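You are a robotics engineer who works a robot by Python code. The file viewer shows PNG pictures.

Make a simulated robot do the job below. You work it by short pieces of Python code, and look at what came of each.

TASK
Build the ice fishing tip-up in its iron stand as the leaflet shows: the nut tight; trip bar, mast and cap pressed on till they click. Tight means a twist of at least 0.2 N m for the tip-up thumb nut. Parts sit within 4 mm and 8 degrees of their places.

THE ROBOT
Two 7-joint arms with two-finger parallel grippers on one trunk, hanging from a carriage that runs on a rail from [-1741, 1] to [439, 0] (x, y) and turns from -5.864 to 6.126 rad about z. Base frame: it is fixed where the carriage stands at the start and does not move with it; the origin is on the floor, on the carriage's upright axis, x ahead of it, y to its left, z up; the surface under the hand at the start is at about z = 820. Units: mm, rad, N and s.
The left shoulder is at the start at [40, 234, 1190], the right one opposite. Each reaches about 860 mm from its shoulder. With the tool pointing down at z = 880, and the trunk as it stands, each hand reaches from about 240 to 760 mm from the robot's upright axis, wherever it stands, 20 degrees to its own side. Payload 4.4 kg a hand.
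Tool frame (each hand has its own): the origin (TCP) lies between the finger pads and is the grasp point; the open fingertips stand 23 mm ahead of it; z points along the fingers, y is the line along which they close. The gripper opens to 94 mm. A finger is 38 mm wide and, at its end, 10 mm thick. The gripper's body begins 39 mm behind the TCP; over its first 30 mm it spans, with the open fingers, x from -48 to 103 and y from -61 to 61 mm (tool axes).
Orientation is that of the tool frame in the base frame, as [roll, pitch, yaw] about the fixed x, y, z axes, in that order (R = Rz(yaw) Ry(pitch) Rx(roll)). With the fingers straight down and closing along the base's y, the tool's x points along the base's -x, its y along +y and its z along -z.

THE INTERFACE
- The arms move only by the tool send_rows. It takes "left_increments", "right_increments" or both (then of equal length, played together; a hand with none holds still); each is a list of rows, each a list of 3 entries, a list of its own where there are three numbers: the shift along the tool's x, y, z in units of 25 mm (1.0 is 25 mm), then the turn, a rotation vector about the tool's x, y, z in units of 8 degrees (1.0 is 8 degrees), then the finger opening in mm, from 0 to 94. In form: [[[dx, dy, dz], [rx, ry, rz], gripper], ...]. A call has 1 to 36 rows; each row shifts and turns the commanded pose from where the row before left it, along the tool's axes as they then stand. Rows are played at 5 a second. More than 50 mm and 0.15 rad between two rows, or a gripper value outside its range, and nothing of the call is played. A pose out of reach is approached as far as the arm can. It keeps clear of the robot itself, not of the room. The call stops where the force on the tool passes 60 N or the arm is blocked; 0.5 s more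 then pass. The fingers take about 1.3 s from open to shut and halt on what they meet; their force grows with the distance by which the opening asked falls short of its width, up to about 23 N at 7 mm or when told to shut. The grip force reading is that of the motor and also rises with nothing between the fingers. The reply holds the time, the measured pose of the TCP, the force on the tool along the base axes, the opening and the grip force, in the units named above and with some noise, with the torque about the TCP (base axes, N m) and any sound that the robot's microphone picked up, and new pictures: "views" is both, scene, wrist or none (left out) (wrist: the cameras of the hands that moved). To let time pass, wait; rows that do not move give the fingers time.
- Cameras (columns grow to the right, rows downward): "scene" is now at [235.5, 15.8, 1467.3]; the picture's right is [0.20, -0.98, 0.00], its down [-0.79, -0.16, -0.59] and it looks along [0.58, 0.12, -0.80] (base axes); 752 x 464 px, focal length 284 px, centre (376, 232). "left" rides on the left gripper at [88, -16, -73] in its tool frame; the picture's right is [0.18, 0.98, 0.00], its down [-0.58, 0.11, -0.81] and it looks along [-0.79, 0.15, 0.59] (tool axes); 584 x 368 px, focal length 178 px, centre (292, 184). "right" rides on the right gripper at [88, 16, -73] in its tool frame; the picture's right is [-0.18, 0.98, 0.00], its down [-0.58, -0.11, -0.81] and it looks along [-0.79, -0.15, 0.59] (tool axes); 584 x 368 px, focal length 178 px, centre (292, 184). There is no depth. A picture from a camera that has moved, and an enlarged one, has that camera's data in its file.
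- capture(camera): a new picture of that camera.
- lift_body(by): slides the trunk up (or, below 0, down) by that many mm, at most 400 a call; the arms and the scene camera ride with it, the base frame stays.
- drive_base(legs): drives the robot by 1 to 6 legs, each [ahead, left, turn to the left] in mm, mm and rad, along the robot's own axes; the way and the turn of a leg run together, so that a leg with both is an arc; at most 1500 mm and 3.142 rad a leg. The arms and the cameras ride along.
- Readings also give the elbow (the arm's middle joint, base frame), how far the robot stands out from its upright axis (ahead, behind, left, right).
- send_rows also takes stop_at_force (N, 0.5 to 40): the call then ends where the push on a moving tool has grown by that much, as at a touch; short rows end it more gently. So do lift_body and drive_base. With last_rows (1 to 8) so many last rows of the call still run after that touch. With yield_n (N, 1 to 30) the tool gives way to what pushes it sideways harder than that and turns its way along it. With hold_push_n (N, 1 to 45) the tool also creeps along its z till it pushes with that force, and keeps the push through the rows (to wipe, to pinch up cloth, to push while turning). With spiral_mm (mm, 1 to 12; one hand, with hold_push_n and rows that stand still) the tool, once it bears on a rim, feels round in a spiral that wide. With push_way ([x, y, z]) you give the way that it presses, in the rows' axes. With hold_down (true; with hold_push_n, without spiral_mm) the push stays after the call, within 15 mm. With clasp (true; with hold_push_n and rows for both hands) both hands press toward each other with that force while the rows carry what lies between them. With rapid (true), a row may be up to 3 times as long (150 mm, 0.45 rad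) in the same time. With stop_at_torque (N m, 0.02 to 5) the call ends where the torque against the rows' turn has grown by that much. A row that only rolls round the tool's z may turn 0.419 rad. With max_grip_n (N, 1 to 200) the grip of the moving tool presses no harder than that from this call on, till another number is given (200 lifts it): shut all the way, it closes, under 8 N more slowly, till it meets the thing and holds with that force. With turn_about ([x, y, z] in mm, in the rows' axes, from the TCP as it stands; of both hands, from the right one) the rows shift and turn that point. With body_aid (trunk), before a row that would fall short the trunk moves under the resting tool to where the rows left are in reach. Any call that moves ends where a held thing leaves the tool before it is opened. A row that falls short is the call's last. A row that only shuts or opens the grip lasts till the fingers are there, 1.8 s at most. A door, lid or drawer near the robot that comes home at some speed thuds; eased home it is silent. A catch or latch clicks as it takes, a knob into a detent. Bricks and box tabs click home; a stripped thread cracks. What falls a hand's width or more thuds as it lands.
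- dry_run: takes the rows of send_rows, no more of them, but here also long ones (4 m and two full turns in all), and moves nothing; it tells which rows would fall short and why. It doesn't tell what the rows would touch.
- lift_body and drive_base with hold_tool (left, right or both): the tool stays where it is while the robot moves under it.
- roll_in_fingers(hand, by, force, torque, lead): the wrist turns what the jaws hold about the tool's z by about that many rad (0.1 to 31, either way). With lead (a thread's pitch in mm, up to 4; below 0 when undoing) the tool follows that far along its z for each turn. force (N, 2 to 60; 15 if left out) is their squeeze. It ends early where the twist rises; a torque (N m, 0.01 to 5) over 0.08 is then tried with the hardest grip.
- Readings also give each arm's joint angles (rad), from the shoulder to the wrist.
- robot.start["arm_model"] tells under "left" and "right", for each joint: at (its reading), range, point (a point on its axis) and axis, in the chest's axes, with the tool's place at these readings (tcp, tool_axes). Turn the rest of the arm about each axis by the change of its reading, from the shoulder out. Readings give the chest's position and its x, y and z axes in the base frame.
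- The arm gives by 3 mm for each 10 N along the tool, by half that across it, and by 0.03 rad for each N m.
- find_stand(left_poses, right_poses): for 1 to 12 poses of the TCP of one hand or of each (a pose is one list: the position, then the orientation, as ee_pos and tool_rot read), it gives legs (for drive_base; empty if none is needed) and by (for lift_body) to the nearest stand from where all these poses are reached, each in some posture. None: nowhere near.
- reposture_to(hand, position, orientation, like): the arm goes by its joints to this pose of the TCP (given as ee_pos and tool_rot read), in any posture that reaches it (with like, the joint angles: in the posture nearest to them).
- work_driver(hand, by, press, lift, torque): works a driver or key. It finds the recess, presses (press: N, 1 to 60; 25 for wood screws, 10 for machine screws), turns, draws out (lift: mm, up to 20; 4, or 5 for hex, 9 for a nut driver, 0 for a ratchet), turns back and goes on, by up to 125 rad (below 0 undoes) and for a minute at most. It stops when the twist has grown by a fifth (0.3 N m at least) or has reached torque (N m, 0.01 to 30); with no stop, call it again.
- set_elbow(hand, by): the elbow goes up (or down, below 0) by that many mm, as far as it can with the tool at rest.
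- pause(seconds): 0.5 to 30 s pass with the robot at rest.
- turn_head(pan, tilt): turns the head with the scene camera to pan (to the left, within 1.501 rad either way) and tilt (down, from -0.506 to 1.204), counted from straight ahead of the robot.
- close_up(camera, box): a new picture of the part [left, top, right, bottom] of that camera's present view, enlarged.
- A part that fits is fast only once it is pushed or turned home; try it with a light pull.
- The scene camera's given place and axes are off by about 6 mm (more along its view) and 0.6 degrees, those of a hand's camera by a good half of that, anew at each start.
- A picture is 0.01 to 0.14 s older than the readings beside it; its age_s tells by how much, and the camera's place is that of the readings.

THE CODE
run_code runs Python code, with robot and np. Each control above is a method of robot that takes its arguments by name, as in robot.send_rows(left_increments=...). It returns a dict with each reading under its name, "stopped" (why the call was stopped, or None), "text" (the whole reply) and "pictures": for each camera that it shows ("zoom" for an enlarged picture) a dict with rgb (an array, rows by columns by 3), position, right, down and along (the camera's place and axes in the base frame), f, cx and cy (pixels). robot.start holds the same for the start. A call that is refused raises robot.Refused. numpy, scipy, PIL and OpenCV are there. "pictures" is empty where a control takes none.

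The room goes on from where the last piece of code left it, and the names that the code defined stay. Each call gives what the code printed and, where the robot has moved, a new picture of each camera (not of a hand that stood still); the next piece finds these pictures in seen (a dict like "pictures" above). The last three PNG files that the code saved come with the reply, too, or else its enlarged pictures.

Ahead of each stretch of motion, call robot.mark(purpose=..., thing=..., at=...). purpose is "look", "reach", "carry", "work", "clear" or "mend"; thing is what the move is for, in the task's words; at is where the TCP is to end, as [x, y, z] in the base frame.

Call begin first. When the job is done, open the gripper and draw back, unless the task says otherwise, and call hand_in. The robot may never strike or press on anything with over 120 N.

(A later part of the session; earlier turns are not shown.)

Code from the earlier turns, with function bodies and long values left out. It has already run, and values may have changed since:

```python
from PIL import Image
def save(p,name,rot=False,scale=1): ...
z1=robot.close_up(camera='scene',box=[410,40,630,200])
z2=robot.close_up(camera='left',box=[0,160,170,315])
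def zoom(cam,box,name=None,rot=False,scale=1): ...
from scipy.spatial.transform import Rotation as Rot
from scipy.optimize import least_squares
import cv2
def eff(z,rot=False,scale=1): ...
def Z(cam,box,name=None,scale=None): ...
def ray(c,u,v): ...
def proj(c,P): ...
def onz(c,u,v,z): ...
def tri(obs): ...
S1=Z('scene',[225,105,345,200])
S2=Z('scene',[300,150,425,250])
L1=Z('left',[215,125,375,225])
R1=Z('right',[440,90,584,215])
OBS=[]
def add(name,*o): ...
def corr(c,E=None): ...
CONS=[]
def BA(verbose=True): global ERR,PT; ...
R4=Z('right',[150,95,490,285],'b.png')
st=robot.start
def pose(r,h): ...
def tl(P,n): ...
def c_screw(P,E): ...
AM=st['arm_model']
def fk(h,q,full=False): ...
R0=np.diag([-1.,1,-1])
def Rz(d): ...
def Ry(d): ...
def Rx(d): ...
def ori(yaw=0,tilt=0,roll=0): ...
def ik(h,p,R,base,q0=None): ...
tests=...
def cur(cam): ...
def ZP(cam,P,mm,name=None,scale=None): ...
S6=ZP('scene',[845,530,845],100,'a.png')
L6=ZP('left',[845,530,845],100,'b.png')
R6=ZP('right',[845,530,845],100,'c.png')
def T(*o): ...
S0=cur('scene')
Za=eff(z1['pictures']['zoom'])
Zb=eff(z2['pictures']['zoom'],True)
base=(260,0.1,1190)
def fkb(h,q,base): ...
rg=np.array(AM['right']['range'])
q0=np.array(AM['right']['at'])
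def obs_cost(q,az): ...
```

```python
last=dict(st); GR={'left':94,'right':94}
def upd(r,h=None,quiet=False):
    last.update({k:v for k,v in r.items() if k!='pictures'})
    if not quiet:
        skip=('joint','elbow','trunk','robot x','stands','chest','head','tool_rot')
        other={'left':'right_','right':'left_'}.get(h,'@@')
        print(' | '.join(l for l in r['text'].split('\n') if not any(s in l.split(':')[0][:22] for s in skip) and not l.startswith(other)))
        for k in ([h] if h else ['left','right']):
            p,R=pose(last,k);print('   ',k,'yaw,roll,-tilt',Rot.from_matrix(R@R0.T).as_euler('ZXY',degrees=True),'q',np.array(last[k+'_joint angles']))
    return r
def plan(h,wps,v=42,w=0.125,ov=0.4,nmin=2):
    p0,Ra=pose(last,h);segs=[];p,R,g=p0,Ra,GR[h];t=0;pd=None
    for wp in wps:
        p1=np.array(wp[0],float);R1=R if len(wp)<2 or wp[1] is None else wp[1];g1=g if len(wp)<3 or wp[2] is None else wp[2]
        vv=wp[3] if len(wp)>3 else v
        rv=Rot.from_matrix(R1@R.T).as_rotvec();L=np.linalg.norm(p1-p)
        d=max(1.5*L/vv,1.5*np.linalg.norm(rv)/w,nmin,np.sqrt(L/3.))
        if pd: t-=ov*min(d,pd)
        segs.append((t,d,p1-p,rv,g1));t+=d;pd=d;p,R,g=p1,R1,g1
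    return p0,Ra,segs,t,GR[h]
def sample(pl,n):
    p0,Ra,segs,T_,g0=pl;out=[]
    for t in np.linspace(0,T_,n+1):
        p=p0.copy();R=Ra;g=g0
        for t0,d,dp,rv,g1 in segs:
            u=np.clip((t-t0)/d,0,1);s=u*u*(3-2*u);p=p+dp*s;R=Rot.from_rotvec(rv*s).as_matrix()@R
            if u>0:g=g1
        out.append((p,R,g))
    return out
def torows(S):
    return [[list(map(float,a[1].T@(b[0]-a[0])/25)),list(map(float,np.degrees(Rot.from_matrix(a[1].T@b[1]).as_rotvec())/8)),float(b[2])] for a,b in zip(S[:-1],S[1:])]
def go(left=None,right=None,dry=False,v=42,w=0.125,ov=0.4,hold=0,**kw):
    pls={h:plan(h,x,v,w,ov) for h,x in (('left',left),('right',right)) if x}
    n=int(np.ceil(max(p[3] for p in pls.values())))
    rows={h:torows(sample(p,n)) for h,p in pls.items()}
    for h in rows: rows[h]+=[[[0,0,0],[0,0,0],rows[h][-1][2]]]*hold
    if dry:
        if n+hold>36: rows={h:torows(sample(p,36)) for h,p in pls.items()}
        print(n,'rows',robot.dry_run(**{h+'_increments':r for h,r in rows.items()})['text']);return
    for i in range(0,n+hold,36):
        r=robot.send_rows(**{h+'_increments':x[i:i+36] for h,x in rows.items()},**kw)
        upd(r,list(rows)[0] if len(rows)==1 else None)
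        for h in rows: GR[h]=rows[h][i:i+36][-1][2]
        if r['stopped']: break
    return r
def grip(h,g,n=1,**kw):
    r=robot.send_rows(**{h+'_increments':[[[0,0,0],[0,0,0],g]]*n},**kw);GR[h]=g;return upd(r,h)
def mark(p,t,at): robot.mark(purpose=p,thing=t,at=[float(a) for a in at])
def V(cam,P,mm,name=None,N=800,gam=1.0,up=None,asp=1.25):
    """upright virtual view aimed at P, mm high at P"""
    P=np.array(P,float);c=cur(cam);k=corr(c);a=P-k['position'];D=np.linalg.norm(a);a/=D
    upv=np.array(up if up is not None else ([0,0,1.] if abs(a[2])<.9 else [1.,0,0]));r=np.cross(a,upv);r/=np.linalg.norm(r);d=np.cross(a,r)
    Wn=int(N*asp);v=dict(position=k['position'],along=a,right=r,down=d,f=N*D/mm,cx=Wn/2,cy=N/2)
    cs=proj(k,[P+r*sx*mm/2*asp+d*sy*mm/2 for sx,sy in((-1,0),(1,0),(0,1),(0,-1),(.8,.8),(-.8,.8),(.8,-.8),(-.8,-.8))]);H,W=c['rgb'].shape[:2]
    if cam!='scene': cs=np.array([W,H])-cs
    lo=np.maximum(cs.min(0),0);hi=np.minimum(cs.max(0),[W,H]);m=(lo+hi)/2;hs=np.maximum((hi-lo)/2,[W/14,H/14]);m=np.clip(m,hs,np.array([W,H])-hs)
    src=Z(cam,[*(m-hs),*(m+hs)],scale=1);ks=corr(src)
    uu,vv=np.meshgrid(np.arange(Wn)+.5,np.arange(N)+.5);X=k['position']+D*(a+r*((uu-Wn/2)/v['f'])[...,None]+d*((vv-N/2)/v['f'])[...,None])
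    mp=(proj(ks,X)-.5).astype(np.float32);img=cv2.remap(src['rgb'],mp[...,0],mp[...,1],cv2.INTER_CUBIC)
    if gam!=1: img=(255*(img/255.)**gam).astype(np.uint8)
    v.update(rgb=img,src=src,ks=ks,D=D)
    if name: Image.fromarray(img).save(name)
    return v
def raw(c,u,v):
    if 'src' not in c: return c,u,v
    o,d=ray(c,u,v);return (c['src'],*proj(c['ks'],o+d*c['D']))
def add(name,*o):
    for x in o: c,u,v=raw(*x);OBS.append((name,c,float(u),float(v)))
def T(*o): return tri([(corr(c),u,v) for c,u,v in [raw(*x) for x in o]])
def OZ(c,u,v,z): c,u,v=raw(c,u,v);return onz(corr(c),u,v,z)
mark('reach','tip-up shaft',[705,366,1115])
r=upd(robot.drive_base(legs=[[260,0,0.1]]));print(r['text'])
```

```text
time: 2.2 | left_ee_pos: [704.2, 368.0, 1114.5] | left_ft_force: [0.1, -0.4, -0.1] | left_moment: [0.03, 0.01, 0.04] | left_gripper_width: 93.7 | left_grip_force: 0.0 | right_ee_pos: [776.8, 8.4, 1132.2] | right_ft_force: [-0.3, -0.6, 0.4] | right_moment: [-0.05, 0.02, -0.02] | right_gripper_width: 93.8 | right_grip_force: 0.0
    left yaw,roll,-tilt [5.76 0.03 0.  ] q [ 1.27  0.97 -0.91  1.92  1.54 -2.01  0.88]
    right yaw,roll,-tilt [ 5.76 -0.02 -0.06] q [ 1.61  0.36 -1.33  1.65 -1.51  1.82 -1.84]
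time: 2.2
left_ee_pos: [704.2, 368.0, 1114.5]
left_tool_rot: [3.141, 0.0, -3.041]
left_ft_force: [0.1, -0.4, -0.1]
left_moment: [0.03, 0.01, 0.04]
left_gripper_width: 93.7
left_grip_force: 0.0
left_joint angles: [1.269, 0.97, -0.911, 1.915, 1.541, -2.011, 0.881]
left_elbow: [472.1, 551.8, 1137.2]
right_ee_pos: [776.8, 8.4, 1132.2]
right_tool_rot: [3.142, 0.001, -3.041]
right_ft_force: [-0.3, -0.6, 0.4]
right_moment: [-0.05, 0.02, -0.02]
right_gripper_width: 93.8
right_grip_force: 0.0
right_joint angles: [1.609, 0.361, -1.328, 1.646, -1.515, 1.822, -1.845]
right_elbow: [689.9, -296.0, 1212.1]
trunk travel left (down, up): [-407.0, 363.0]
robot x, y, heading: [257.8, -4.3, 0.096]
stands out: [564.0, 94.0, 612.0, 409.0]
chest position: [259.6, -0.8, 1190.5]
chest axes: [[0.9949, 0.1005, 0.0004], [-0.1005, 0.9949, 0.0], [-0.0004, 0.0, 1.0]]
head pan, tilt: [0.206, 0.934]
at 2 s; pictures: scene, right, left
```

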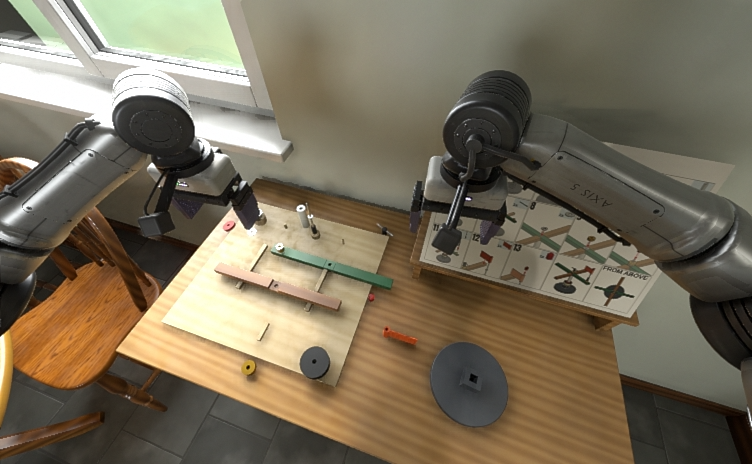

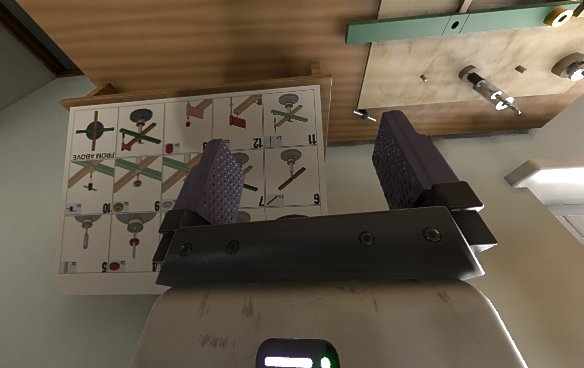

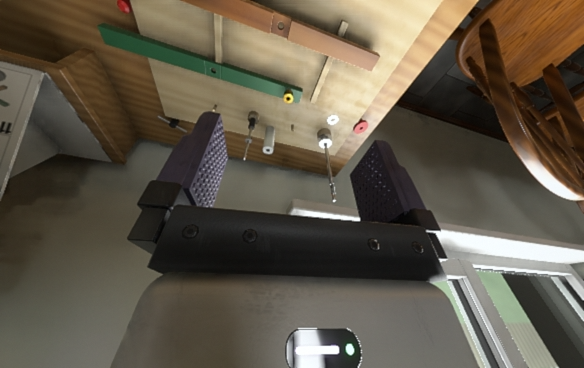

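```python
a=Z('right',[62,102,170,168],'a.png');b=Z('right',[62,152,170,218],'b.png')
for n,c in (('a.png',a),('b.png',b)): Image.fromarray((255*(c['rgb']/255.)**0.6).astype(np.uint8)).save(n)
c=Z('scene',[545,255,665,318],'c.png')
```

```text
at 2 s; pictures: a.png, b.png, c.png
```

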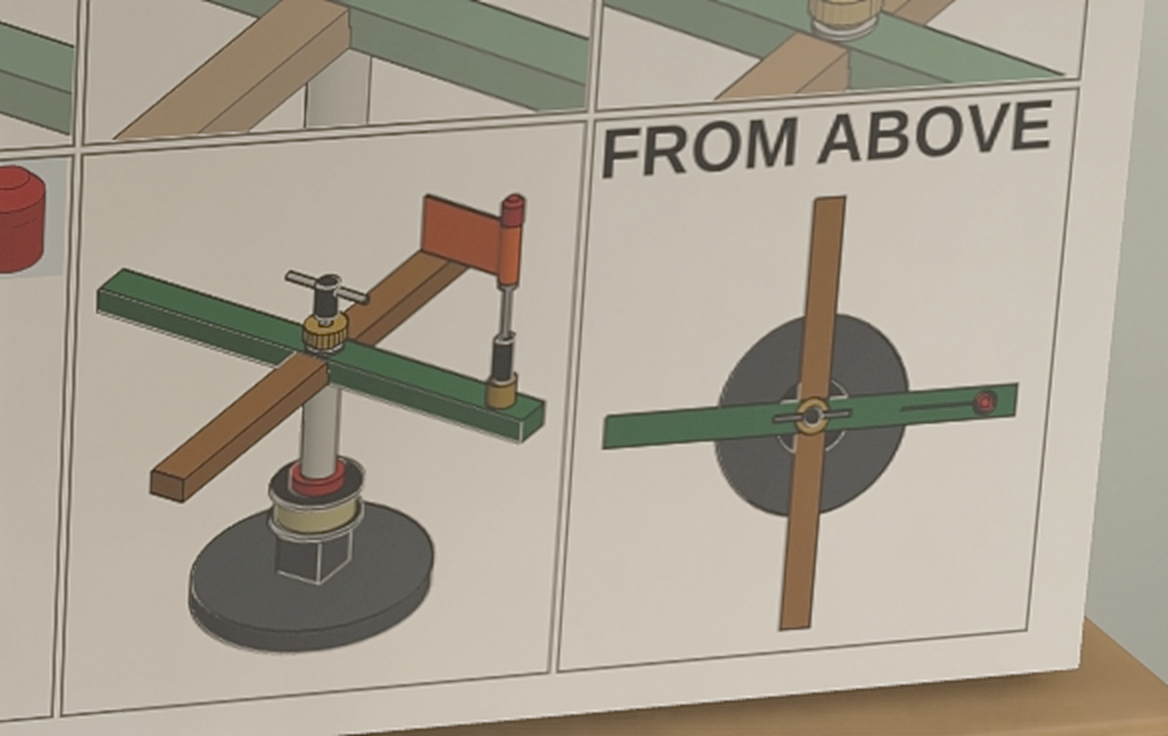

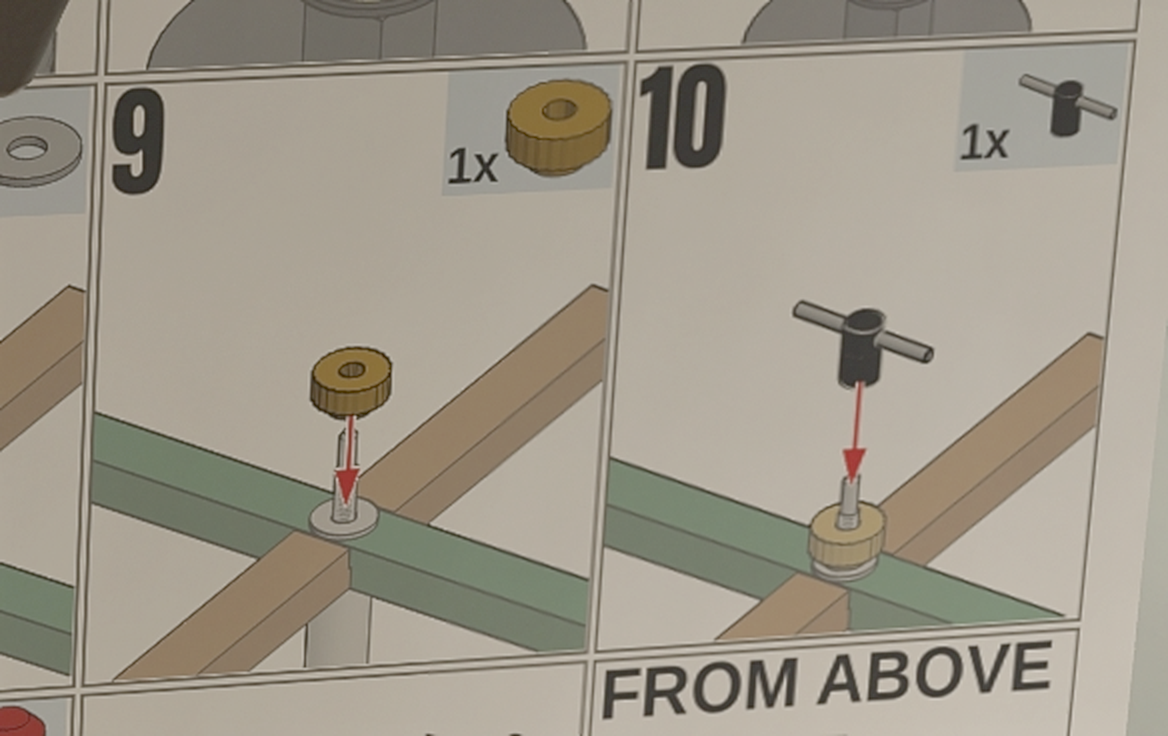

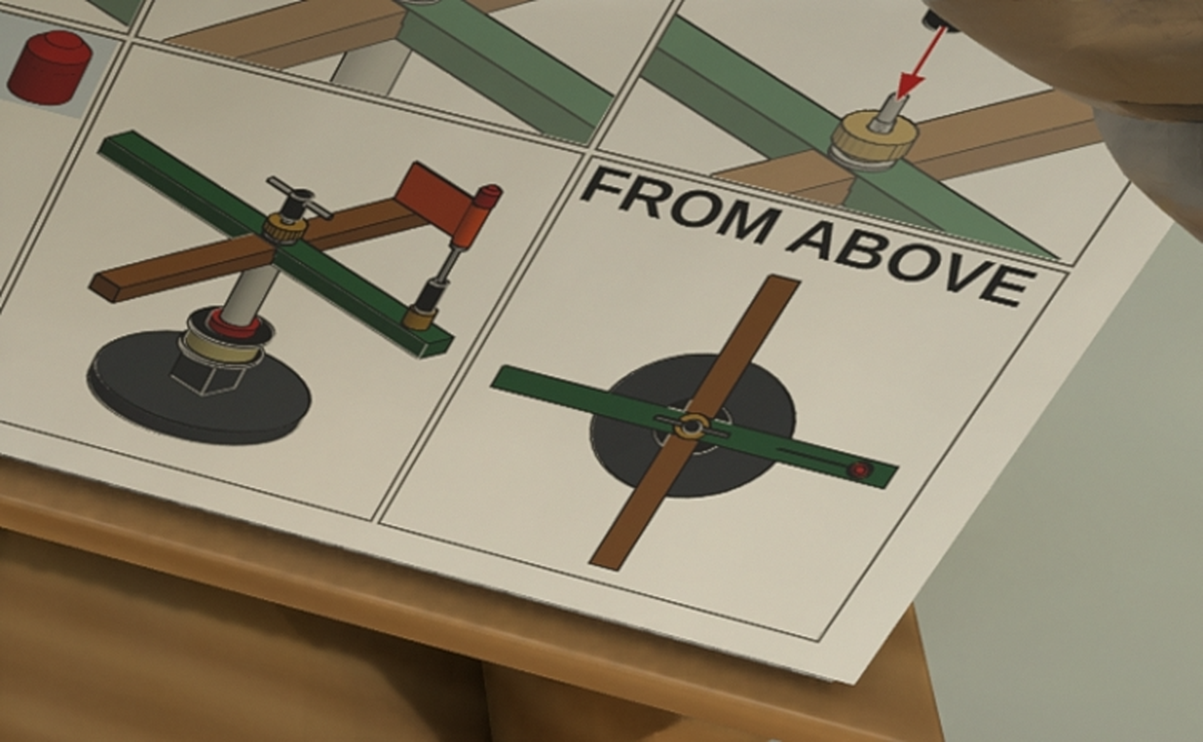

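```python
VL=V('left',[845,440,900],300,'a.png',N=900);VR=V('right',[840,350,870],260,'b.png',N=900);VS=V('scene',[640,30,850],300,'c.png',N=900,asp=1.45)
```

```text
at 2 s; pictures: a.png, b.png, c.png
```

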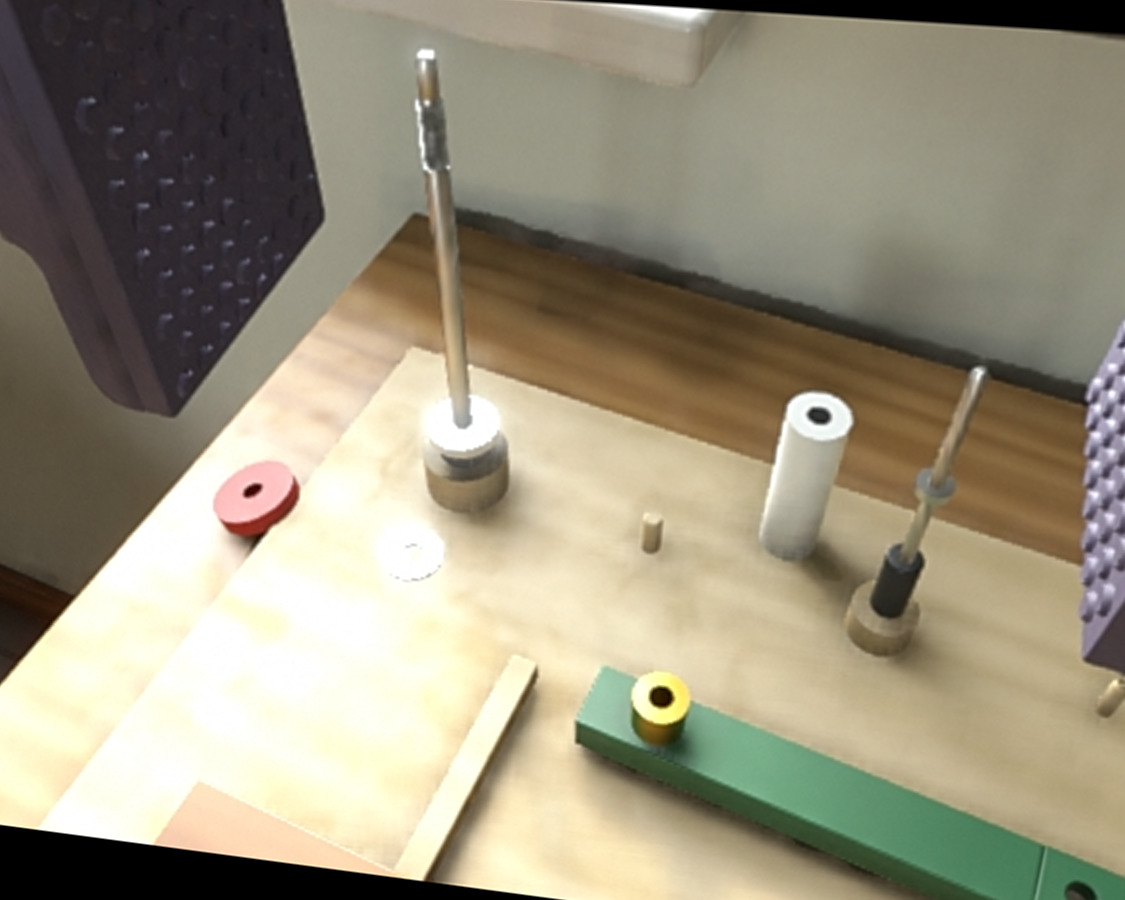

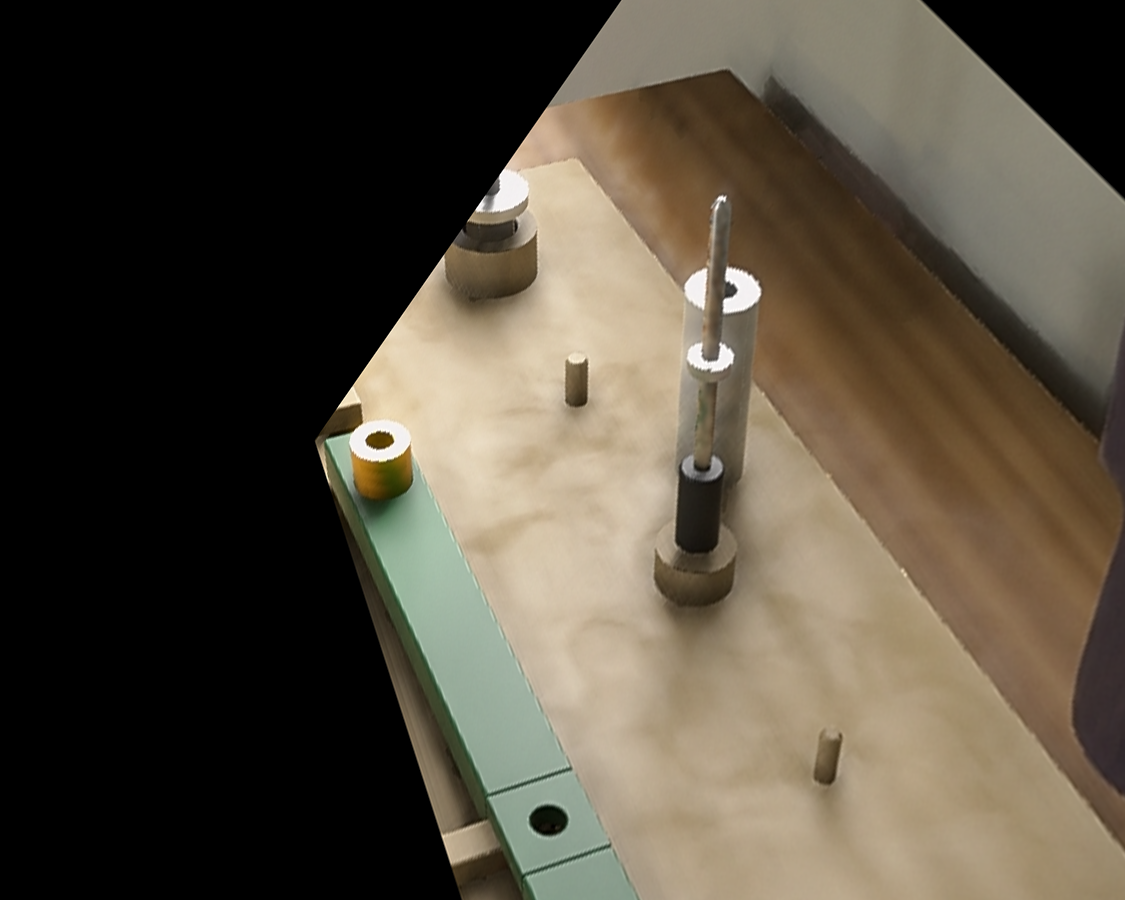

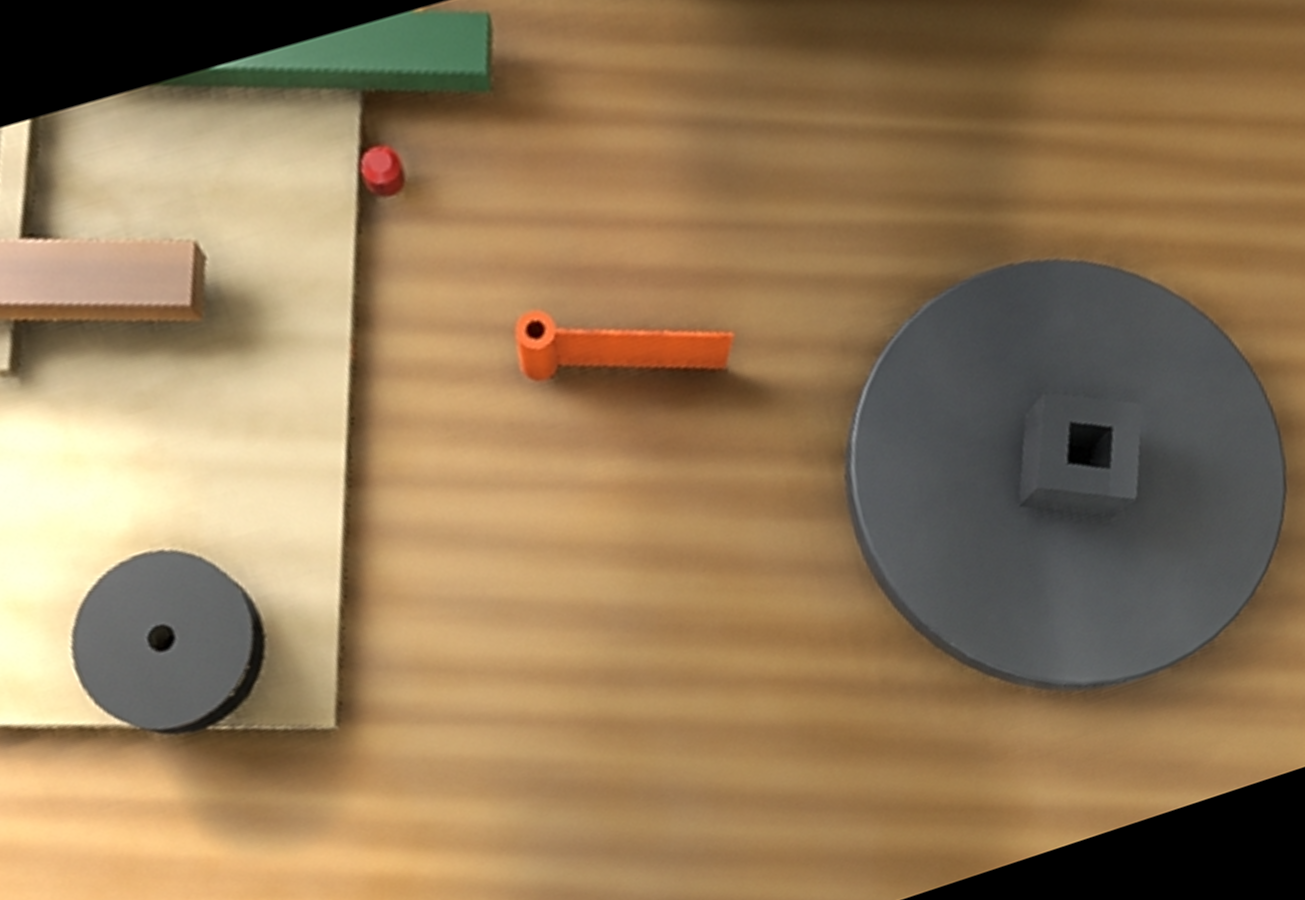

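```python
add('shaft_top',(VL,427,54));add('red',(VL,253,489.5));add('washer',(VL,412,552));add('tube',(VL,819,415));add('socket',(VL,661,697),(VR,379.5,440))
add('table_fl',(VL,413,213),(VR,728,70));add('boardc',(VL,411,347),(VR,578,157));add('ghole',(VR,548.5,820.5));add('g_nl',(VL,575,720))
add('mast_c',(S1,847,384),(L1,766,170),(VL,936,482),(VR,710.5,357));add('mast_b',(S1,864,464),(L1,760,246),(VL,905.5,559),(VR,702,467));add('mast_t',(S1,826,272),(VL,980,371),(VR,722,199))
add('flag',(VS,535,329));add('spool',(VS,161,638));add('board_nr',(VS,335,725));add('flag_tt',(VS,733,333));add('g_fr',(VS,488,13));add('br_fr',(VS,196,241));add('br_nr',(VS,190,305))
add('h_fl',(VS,1069,422));add('h_fr',(VS,1113,425.5));add('h_nr',(VS,1111.5,467));add('h_nl',(VS,1067.5,463.5))
add('cap',(S2,680,464),(VS,379.5,161.5));add('collar',(S6,761,271),(L6,789,249),(R6,898,141))
BA()
VT=V('right',[935,150,835],90,'a.png',gam=.7);VT2=V('scene',[935,150,835],110,'b.png',gam=.7);VT3=V('left',[935,150,835],90,'c.png',gam=.7)
```

```text
cost 24.670327991384628 n 356 165
scene [1.97 4.57 7.13] [-0.34  0.24 -0.2 ] sd [0.82 1.04 1.34 0.12 0.09 0.05]
left [4.55 0.69 6.33] [ 0.5  -0.16 -0.44] sd [0.29 0.61 1.23 0.12 0.09 0.06]
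right [ 5.36 -0.54  8.71] [0.15 0.39 0.18] sd [0.25 0.61 1.23 0.13 0.07 0.06]
Lf_f [ 497.55  272.9  1091.72] sd [0.58 0.49 0.67] [3.2]
Lf_n [ 461.57  272.74 1091.72] sd [0.53 0.5  0.59] [0.8]
Lg_f [ 497.62  368.37 1091.85] sd [0.64 0.62 0.76] [3.0]
Ls0 [ 452.9   359.68 1163.03] sd [0.89 0.28 1.03] [0.4]
Ls1 [ 452.91  342.09 1163.07] sd [0.89 0.23 1.03] [1.4, 1.8]
Ls2 [ 452.93  299.05 1163.12] sd [0.89 0.22 1.03] [0.4, 0.6]
Ls3 [ 452.94  281.47 1163.14] sd [0.89 0.27 1.03] [0.6, 1.0]
Rf_f [ 534.22  -90.92 1109.18] sd [0.58 0.56 0.67] [2.7]
Rf_n [ 497.95  -91.13 1109.24] sd [0.53 0.56 0.6 ] [2.0, 0.7]
Rg_f [ 534.05    4.81 1109.07] sd [0.66 0.54 0.76] [2.8]
Rs0 [ 489.45   -3.92 1180.62] sd [0.9  0.26 1.03] [1.2, 0.1]
Rs1 [ 489.44  -21.56 1180.59] sd [0.9  0.22 1.03] [1.1, 0.5]
Rs2 [ 489.42  -64.57 1180.53] sd [0.9  0.22 1.03] [1.7, 1.0]
Rs3 [ 489.41  -82.21 1180.5 ] sd [0.9  0.26 1.03] [0.4, 1.5]
bb_nl [624.76 -95.11 836.82] sd [1.24 0.75 1.7 ] [0.7, 0.2, 0.5]
bb_nr [ 621.1  -126.38  836.81] sd [1.25 0.8  1.73] [0.4, 0.1, 0.5]
bhole [701.02 344.71 846.47] sd [1.28 0.95 1.61] [0.7, 0.2, 0.6, 0.4]
board_nr [550.9  135.53 826.34] sd [1.12 0.72 1.83] [1.6, 0.9, 0.7]
boardc [933.82 555.37 826.32] sd [1.83 1.54 1.82] [0.6, 0.4, 1.9, 1.9]
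br_fr [710.95 184.59 855.16] sd [2.02 1.3  2.65] [0.5, 0.7, 0.7, 0.6]
br_nfl [712.5  358.01 853.45] sd [1.36 1.   1.68] [0.9, 0.4, 0.5]
br_nr [688.15 184.34 855.5 ] sd [1.89 1.3  2.6 ] [1.0, 0.6, 0.3, 1.2]
bt_nl [624.48 -94.82 866.39] sd [1.26 0.87 1.73] [0.2, 0.1]
bt_nr [ 621.29 -126.89  865.32] sd [1.23 0.77 1.66] [0.6, 0.2, 0.6]
cap [748.29 126.39 836.4 ] sd [4.14 1.31 5.6 ] [0.0, 0.1]
collar [870.6  493.77 864.23] sd [1.53 1.15 1.71] [1.1, 0.9, 0.1]
flag [679.14  68.86 860.75] sd [1.24 0.62 1.6 ] [0.9, 0.8, 0.3, 0.4]
flag_tb [678.07   3.75 820.49] sd [1.27 0.73 1.69] [0.8, 0.2, 0.4]
flag_tt [678.33   3.22 858.39] sd [1.26 0.66 1.65] [1.8, 1.2, 0.5, 0.5]
g_fr [801.09  87.87 845.9 ] sd [3.35 1.08 3.74] [0.5, 0.6, 0.6]
g_nl [782.82 407.3  846.  ] sd [1.48 1.09 1.81] [0.7, 0.9, 0.5, 1.1]
ghole [793.4  248.   845.36] sd [1.36 0.88 1.69] [1.3, 1.1, 1.3]
h_fl [ 646.56 -106.54  866.21] sd [1.24 0.74 1.66] [1.2, 0.1, 0.7, 1.0]
h_fr [ 645.33 -120.37  865.96] sd [1.24 0.75 1.67] [0.8, 0.2, 0.6, 0.2]
h_nl [ 632.76 -105.03  866.16] sd [1.21 0.72 1.64] [0.8, 0.6, 0.9, 0.7]
h_nr [ 631.35 -119.02  865.9 ] sd [1.22 0.73 1.66] [0.5, 0.7, 0.7, 0.2]
mast_b [872.41 324.78 872.87] sd [1.55 0.97 1.77] [0.8, 0.9, 2.0, 1.1]
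mast_c [872.7  325.26 911.36] sd [1.47 0.92 1.64] [0.9, 1.6, 0.2, 1.7]
mast_t [872.54 325.09 961.76] sd [1.5  1.09 1.63] [0.6, 1.2, 1.7]
nut [528.12 315.21 835.21] sd [1.36 0.75 2.4 ] [0.3, 0.2]
red [829.34 570.04 831.89] sd [1.79 1.75 2.08] [0.2, 0.4, 0.2, 0.7]
shaft_top [ 870.92  494.19 1017.95] sd [1.95 1.71 1.71] [0.7, 0.6, 0.2]
socket [795.07 383.59 861.33] sd [1.24 0.93 1.5 ] [0.4, 1.3, 1.6, 1.2, 2.0]
spool [576.41 188.67 852.53] sd [1.07 0.59 1.38] [0.8, 0.4, 0.4, 0.6]
st_fr [620.19 321.14 835.77] sd [1.14 0.71 1.39] [1.6, 0.9, 1.0]
st_nl [580.94 328.21 835.75] sd [1.09 0.71 1.39] [1.5, 1.0, 0.2]
table_fl [1029.27  609.54  818.51] sd [2.17 1.91 1.88] [0.6, 0.6, 1.0, 1.1, 2.3]
tube [896.91 366.87 900.04] sd [1.88 1.1  1.87] [0.2, 0.3, 0.3, 0.8]
washer [829.83 497.12 830.27] sd [1.76 1.5  2.04] [0.9, 0.5, 0.4, 0.9]
at 2 s; pictures: a.png, b.png, c.png
```

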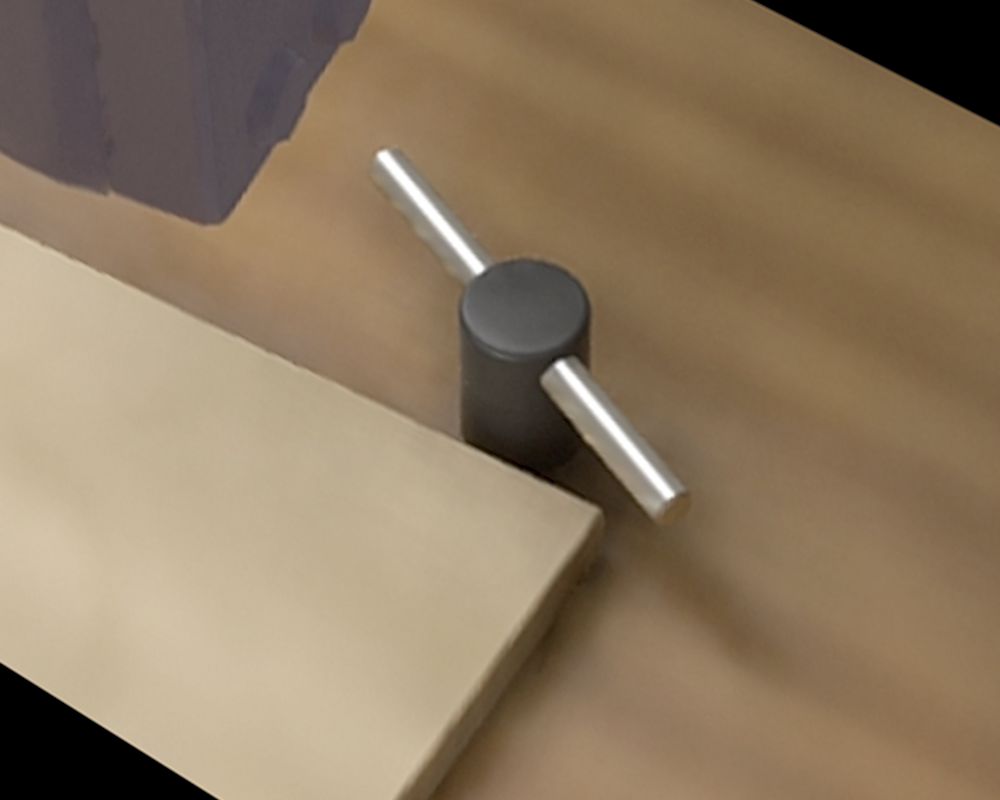

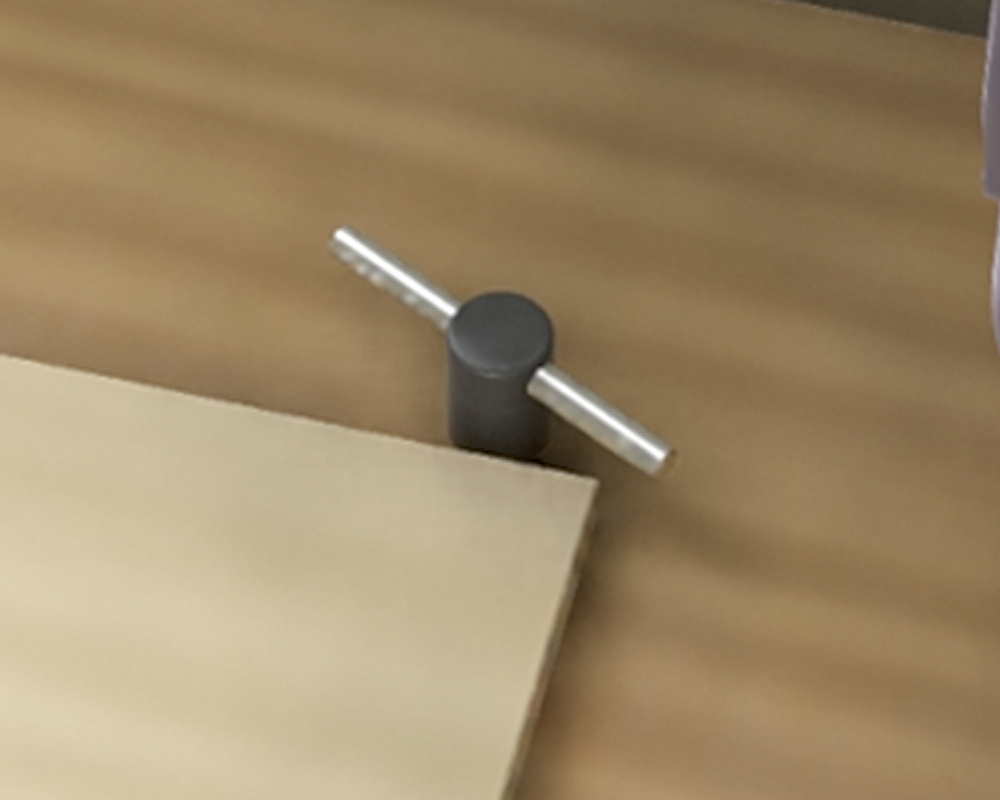

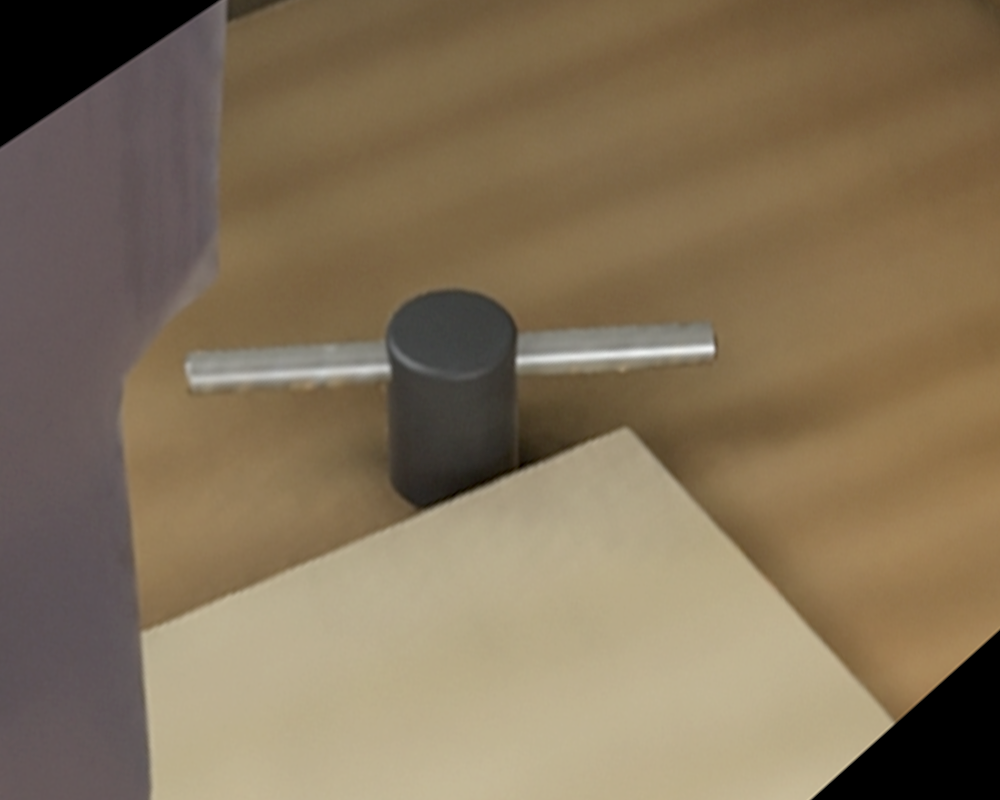

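```python
add('trip',(VT,525.5,306),(VT2,500.5,332),(VT3,451.5,333));add('trip_a',(VT,386,164),(VT2,339,240),(VT3,189,374));add('trip_b',(VT,674,509),(VT2,665,462),(VT3,714,341));add('board_fr',(VT,601,511),(VT2,597,480),(VT3,628,427))
CONS.append(lambda P,E:[(P['boardc'][2]-P['board_fr'][2])/0.3])
BA(['trip','trip_a','trip_b','board_fr','shaft_top','collar'])
print(onz(corr(S0),690,322,0),onz(corr(S0),617,440,700))
s=least_squares(obs_cost,q0,args=(np.radians(80),),bounds=(rg[:,0],rg[:,1]));pO,RO,ps=fkb('right',s.x,base);print(s.x,pO,RO,ps[3])
Lw=[([871,494,1075],ori(0),36),([871,494,992],None,None,25)];Rw=[(pO,RO,94)]
go(Lw,Rw,dry=True)
for p,R,g in sample(plan('left',Lw),14): print(p)
```

```text
cost 29.477151509364496 n 381 177
scene [1.88 4.73 7.09] [-0.32  0.25 -0.21] sd [0.8  1.03 1.34 0.12 0.09 0.05]
left [4.52 0.73 6.32] [ 0.52 -0.15 -0.44] sd [0.29 0.61 1.23 0.12 0.08 0.06]
right [ 5.36 -0.56  8.71] [0.13 0.39 0.2 ] sd [0.25 0.61 1.23 0.13 0.07 0.06]
board_fr [931.64 135.13 826.73] sd [1.24 0.68 1.54] [2.5, 1.2, 1.3]
collar [870.61 493.68 864.4 ] sd [1.53 1.14 1.7 ] [1.0, 1.1, 0.5]
shaft_top [ 871.13  494.29 1017.97] sd [1.94 1.71 1.7 ] [0.7, 0.7, 0.2]
trip [943.11 151.75 840.54] sd [1.33 0.66 1.68] [3.1, 1.3, 1.6]
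trip_a [956.38 178.31 836.36] sd [1.36 0.69 1.72] [2.6, 1.8, 1.1]
trip_b [929.55 125.09 836.97] sd [1.29 0.65 1.66] [2.1, 1.1, 1.3]
[ 1056.9  -1488.59     0.  ] [ 344.18 -500.08  700.  ]
[ 1.3   1.65 -1.97  1.96  0.25  1.38 -2.71] [ 597.54 -352.12 1029.79] [[-0.38  0.92 -0.02]
 [-0.27 -0.09  0.96]
 [ 0.88  0.37  0.29]] [ 356.86 -603.29 1178.44]
26 rows every row is in reach
[ 704.2  368.  1114.5]
[ 708.71  371.41 1113.43]
[ 720.97  380.67 1110.53]
[ 739.1   394.36 1106.24]
[ 761.19  411.05 1101.  ]
[ 785.35  429.3  1095.28]
[ 809.68  447.68 1089.52]
[ 832.29  464.76 1084.17]
[ 851.28  479.11 1078.9 ]
[ 864.76  489.29 1066.71]
[ 870.84  493.88 1049.22]
[ 871.    494.   1029.97]
[ 871.    494.   1011.46]
[871.   494.   997.51]
[871. 494. 992.]
at 2 s; pictures: scene
```

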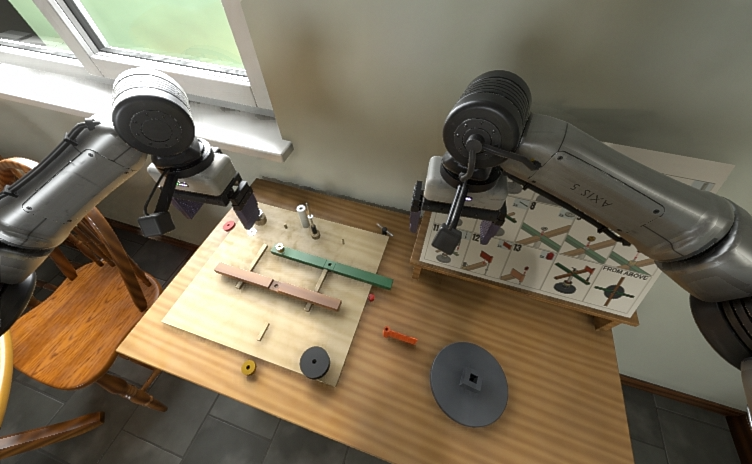

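```python
mark('reach','tip-up shaft',[871,494,992])
r=go(Lw,Rw);print(r['text'])
VA=V('left',[871,494,1000],70,'a.png');VB=V('left',[845,510,850],160,'b.png');VC=V('right',[639,-113,860],100,'c.png',gam=.7)
```

```text
time: 7.8 | left_ee_pos: [871.1, 494.2, 991.4] | left_ft_force: [0.8, 0.5, -0.2] | left_moment: [0.01, 0.0, -0.01] | left_gripper_width: 35.4 | left_grip_force: 0.1 | right_ee_pos: [597.7, -351.8, 1029.2] | right_ft_force: [-0.1, -0.4, 0.3] | right_moment: [0.01, 0.0, 0.02] | right_gripper_width: 93.8 | right_grip_force: 0.1
    left yaw,roll,-tilt [ 0.21 -0.26  0.34] q [ 1.39  0.74 -1.3   0.96  1.38 -1.62  0.1 ]
    right yaw,roll,-tilt [-95.8   21.44 108.  ] q [ 0.4   1.65 -1.13  1.96  0.31  1.4  -2.78]
time: 7.8
left_ee_pos: [871.1, 494.2, 991.4]
left_tool_rot: [-3.137, -0.006, -3.138]
left_ft_force: [0.8, 0.5, -0.2]
left_moment: [0.01, 0.0, -0.01]
left_gripper_width: 35.4
left_grip_force: 0.1
left_joint angles: [1.391, 0.74, -1.297, 0.962, 1.379, -1.621, 0.103]
left_elbow: [544.0, 495.0, 1147.6]
right_ee_pos: [597.7, -351.8, 1029.2]
right_tool_rot: [0.904, -1.087, -2.516]
right_ft_force: [-0.1, -0.4, 0.3]
right_moment: [0.01, 0.0, 0.02]
right_gripper_width: 93.8
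right_grip_force: 0.1
right_joint angles: [0.403, 1.649, -1.127, 1.957, 0.309, 1.403, -2.777]
right_elbow: [371.1, -602.4, 1194.9]
left joints allow a turn about the tool's z of: [2.967, -2.967]
right joints allow a turn about the tool's z of: [5.76, -0.175]
trunk travel left (down, up): [-407.0, 363.0]
robot x, y, heading: [258.3, -4.3, 0.096]
stands out: [708.0, 94.0, 538.0, 674.0]
chest position: [259.7, -0.8, 1190.4]
chest axes: [[0.9949, 0.1006, 0.0], [-0.1006, 0.9949, 0.0001], [0.0, -0.0001, 1.0]]
head pan, tilt: [0.206, 0.934]
at 8 s; pictures: scene, right, left, a.png, b.png, c.png
```

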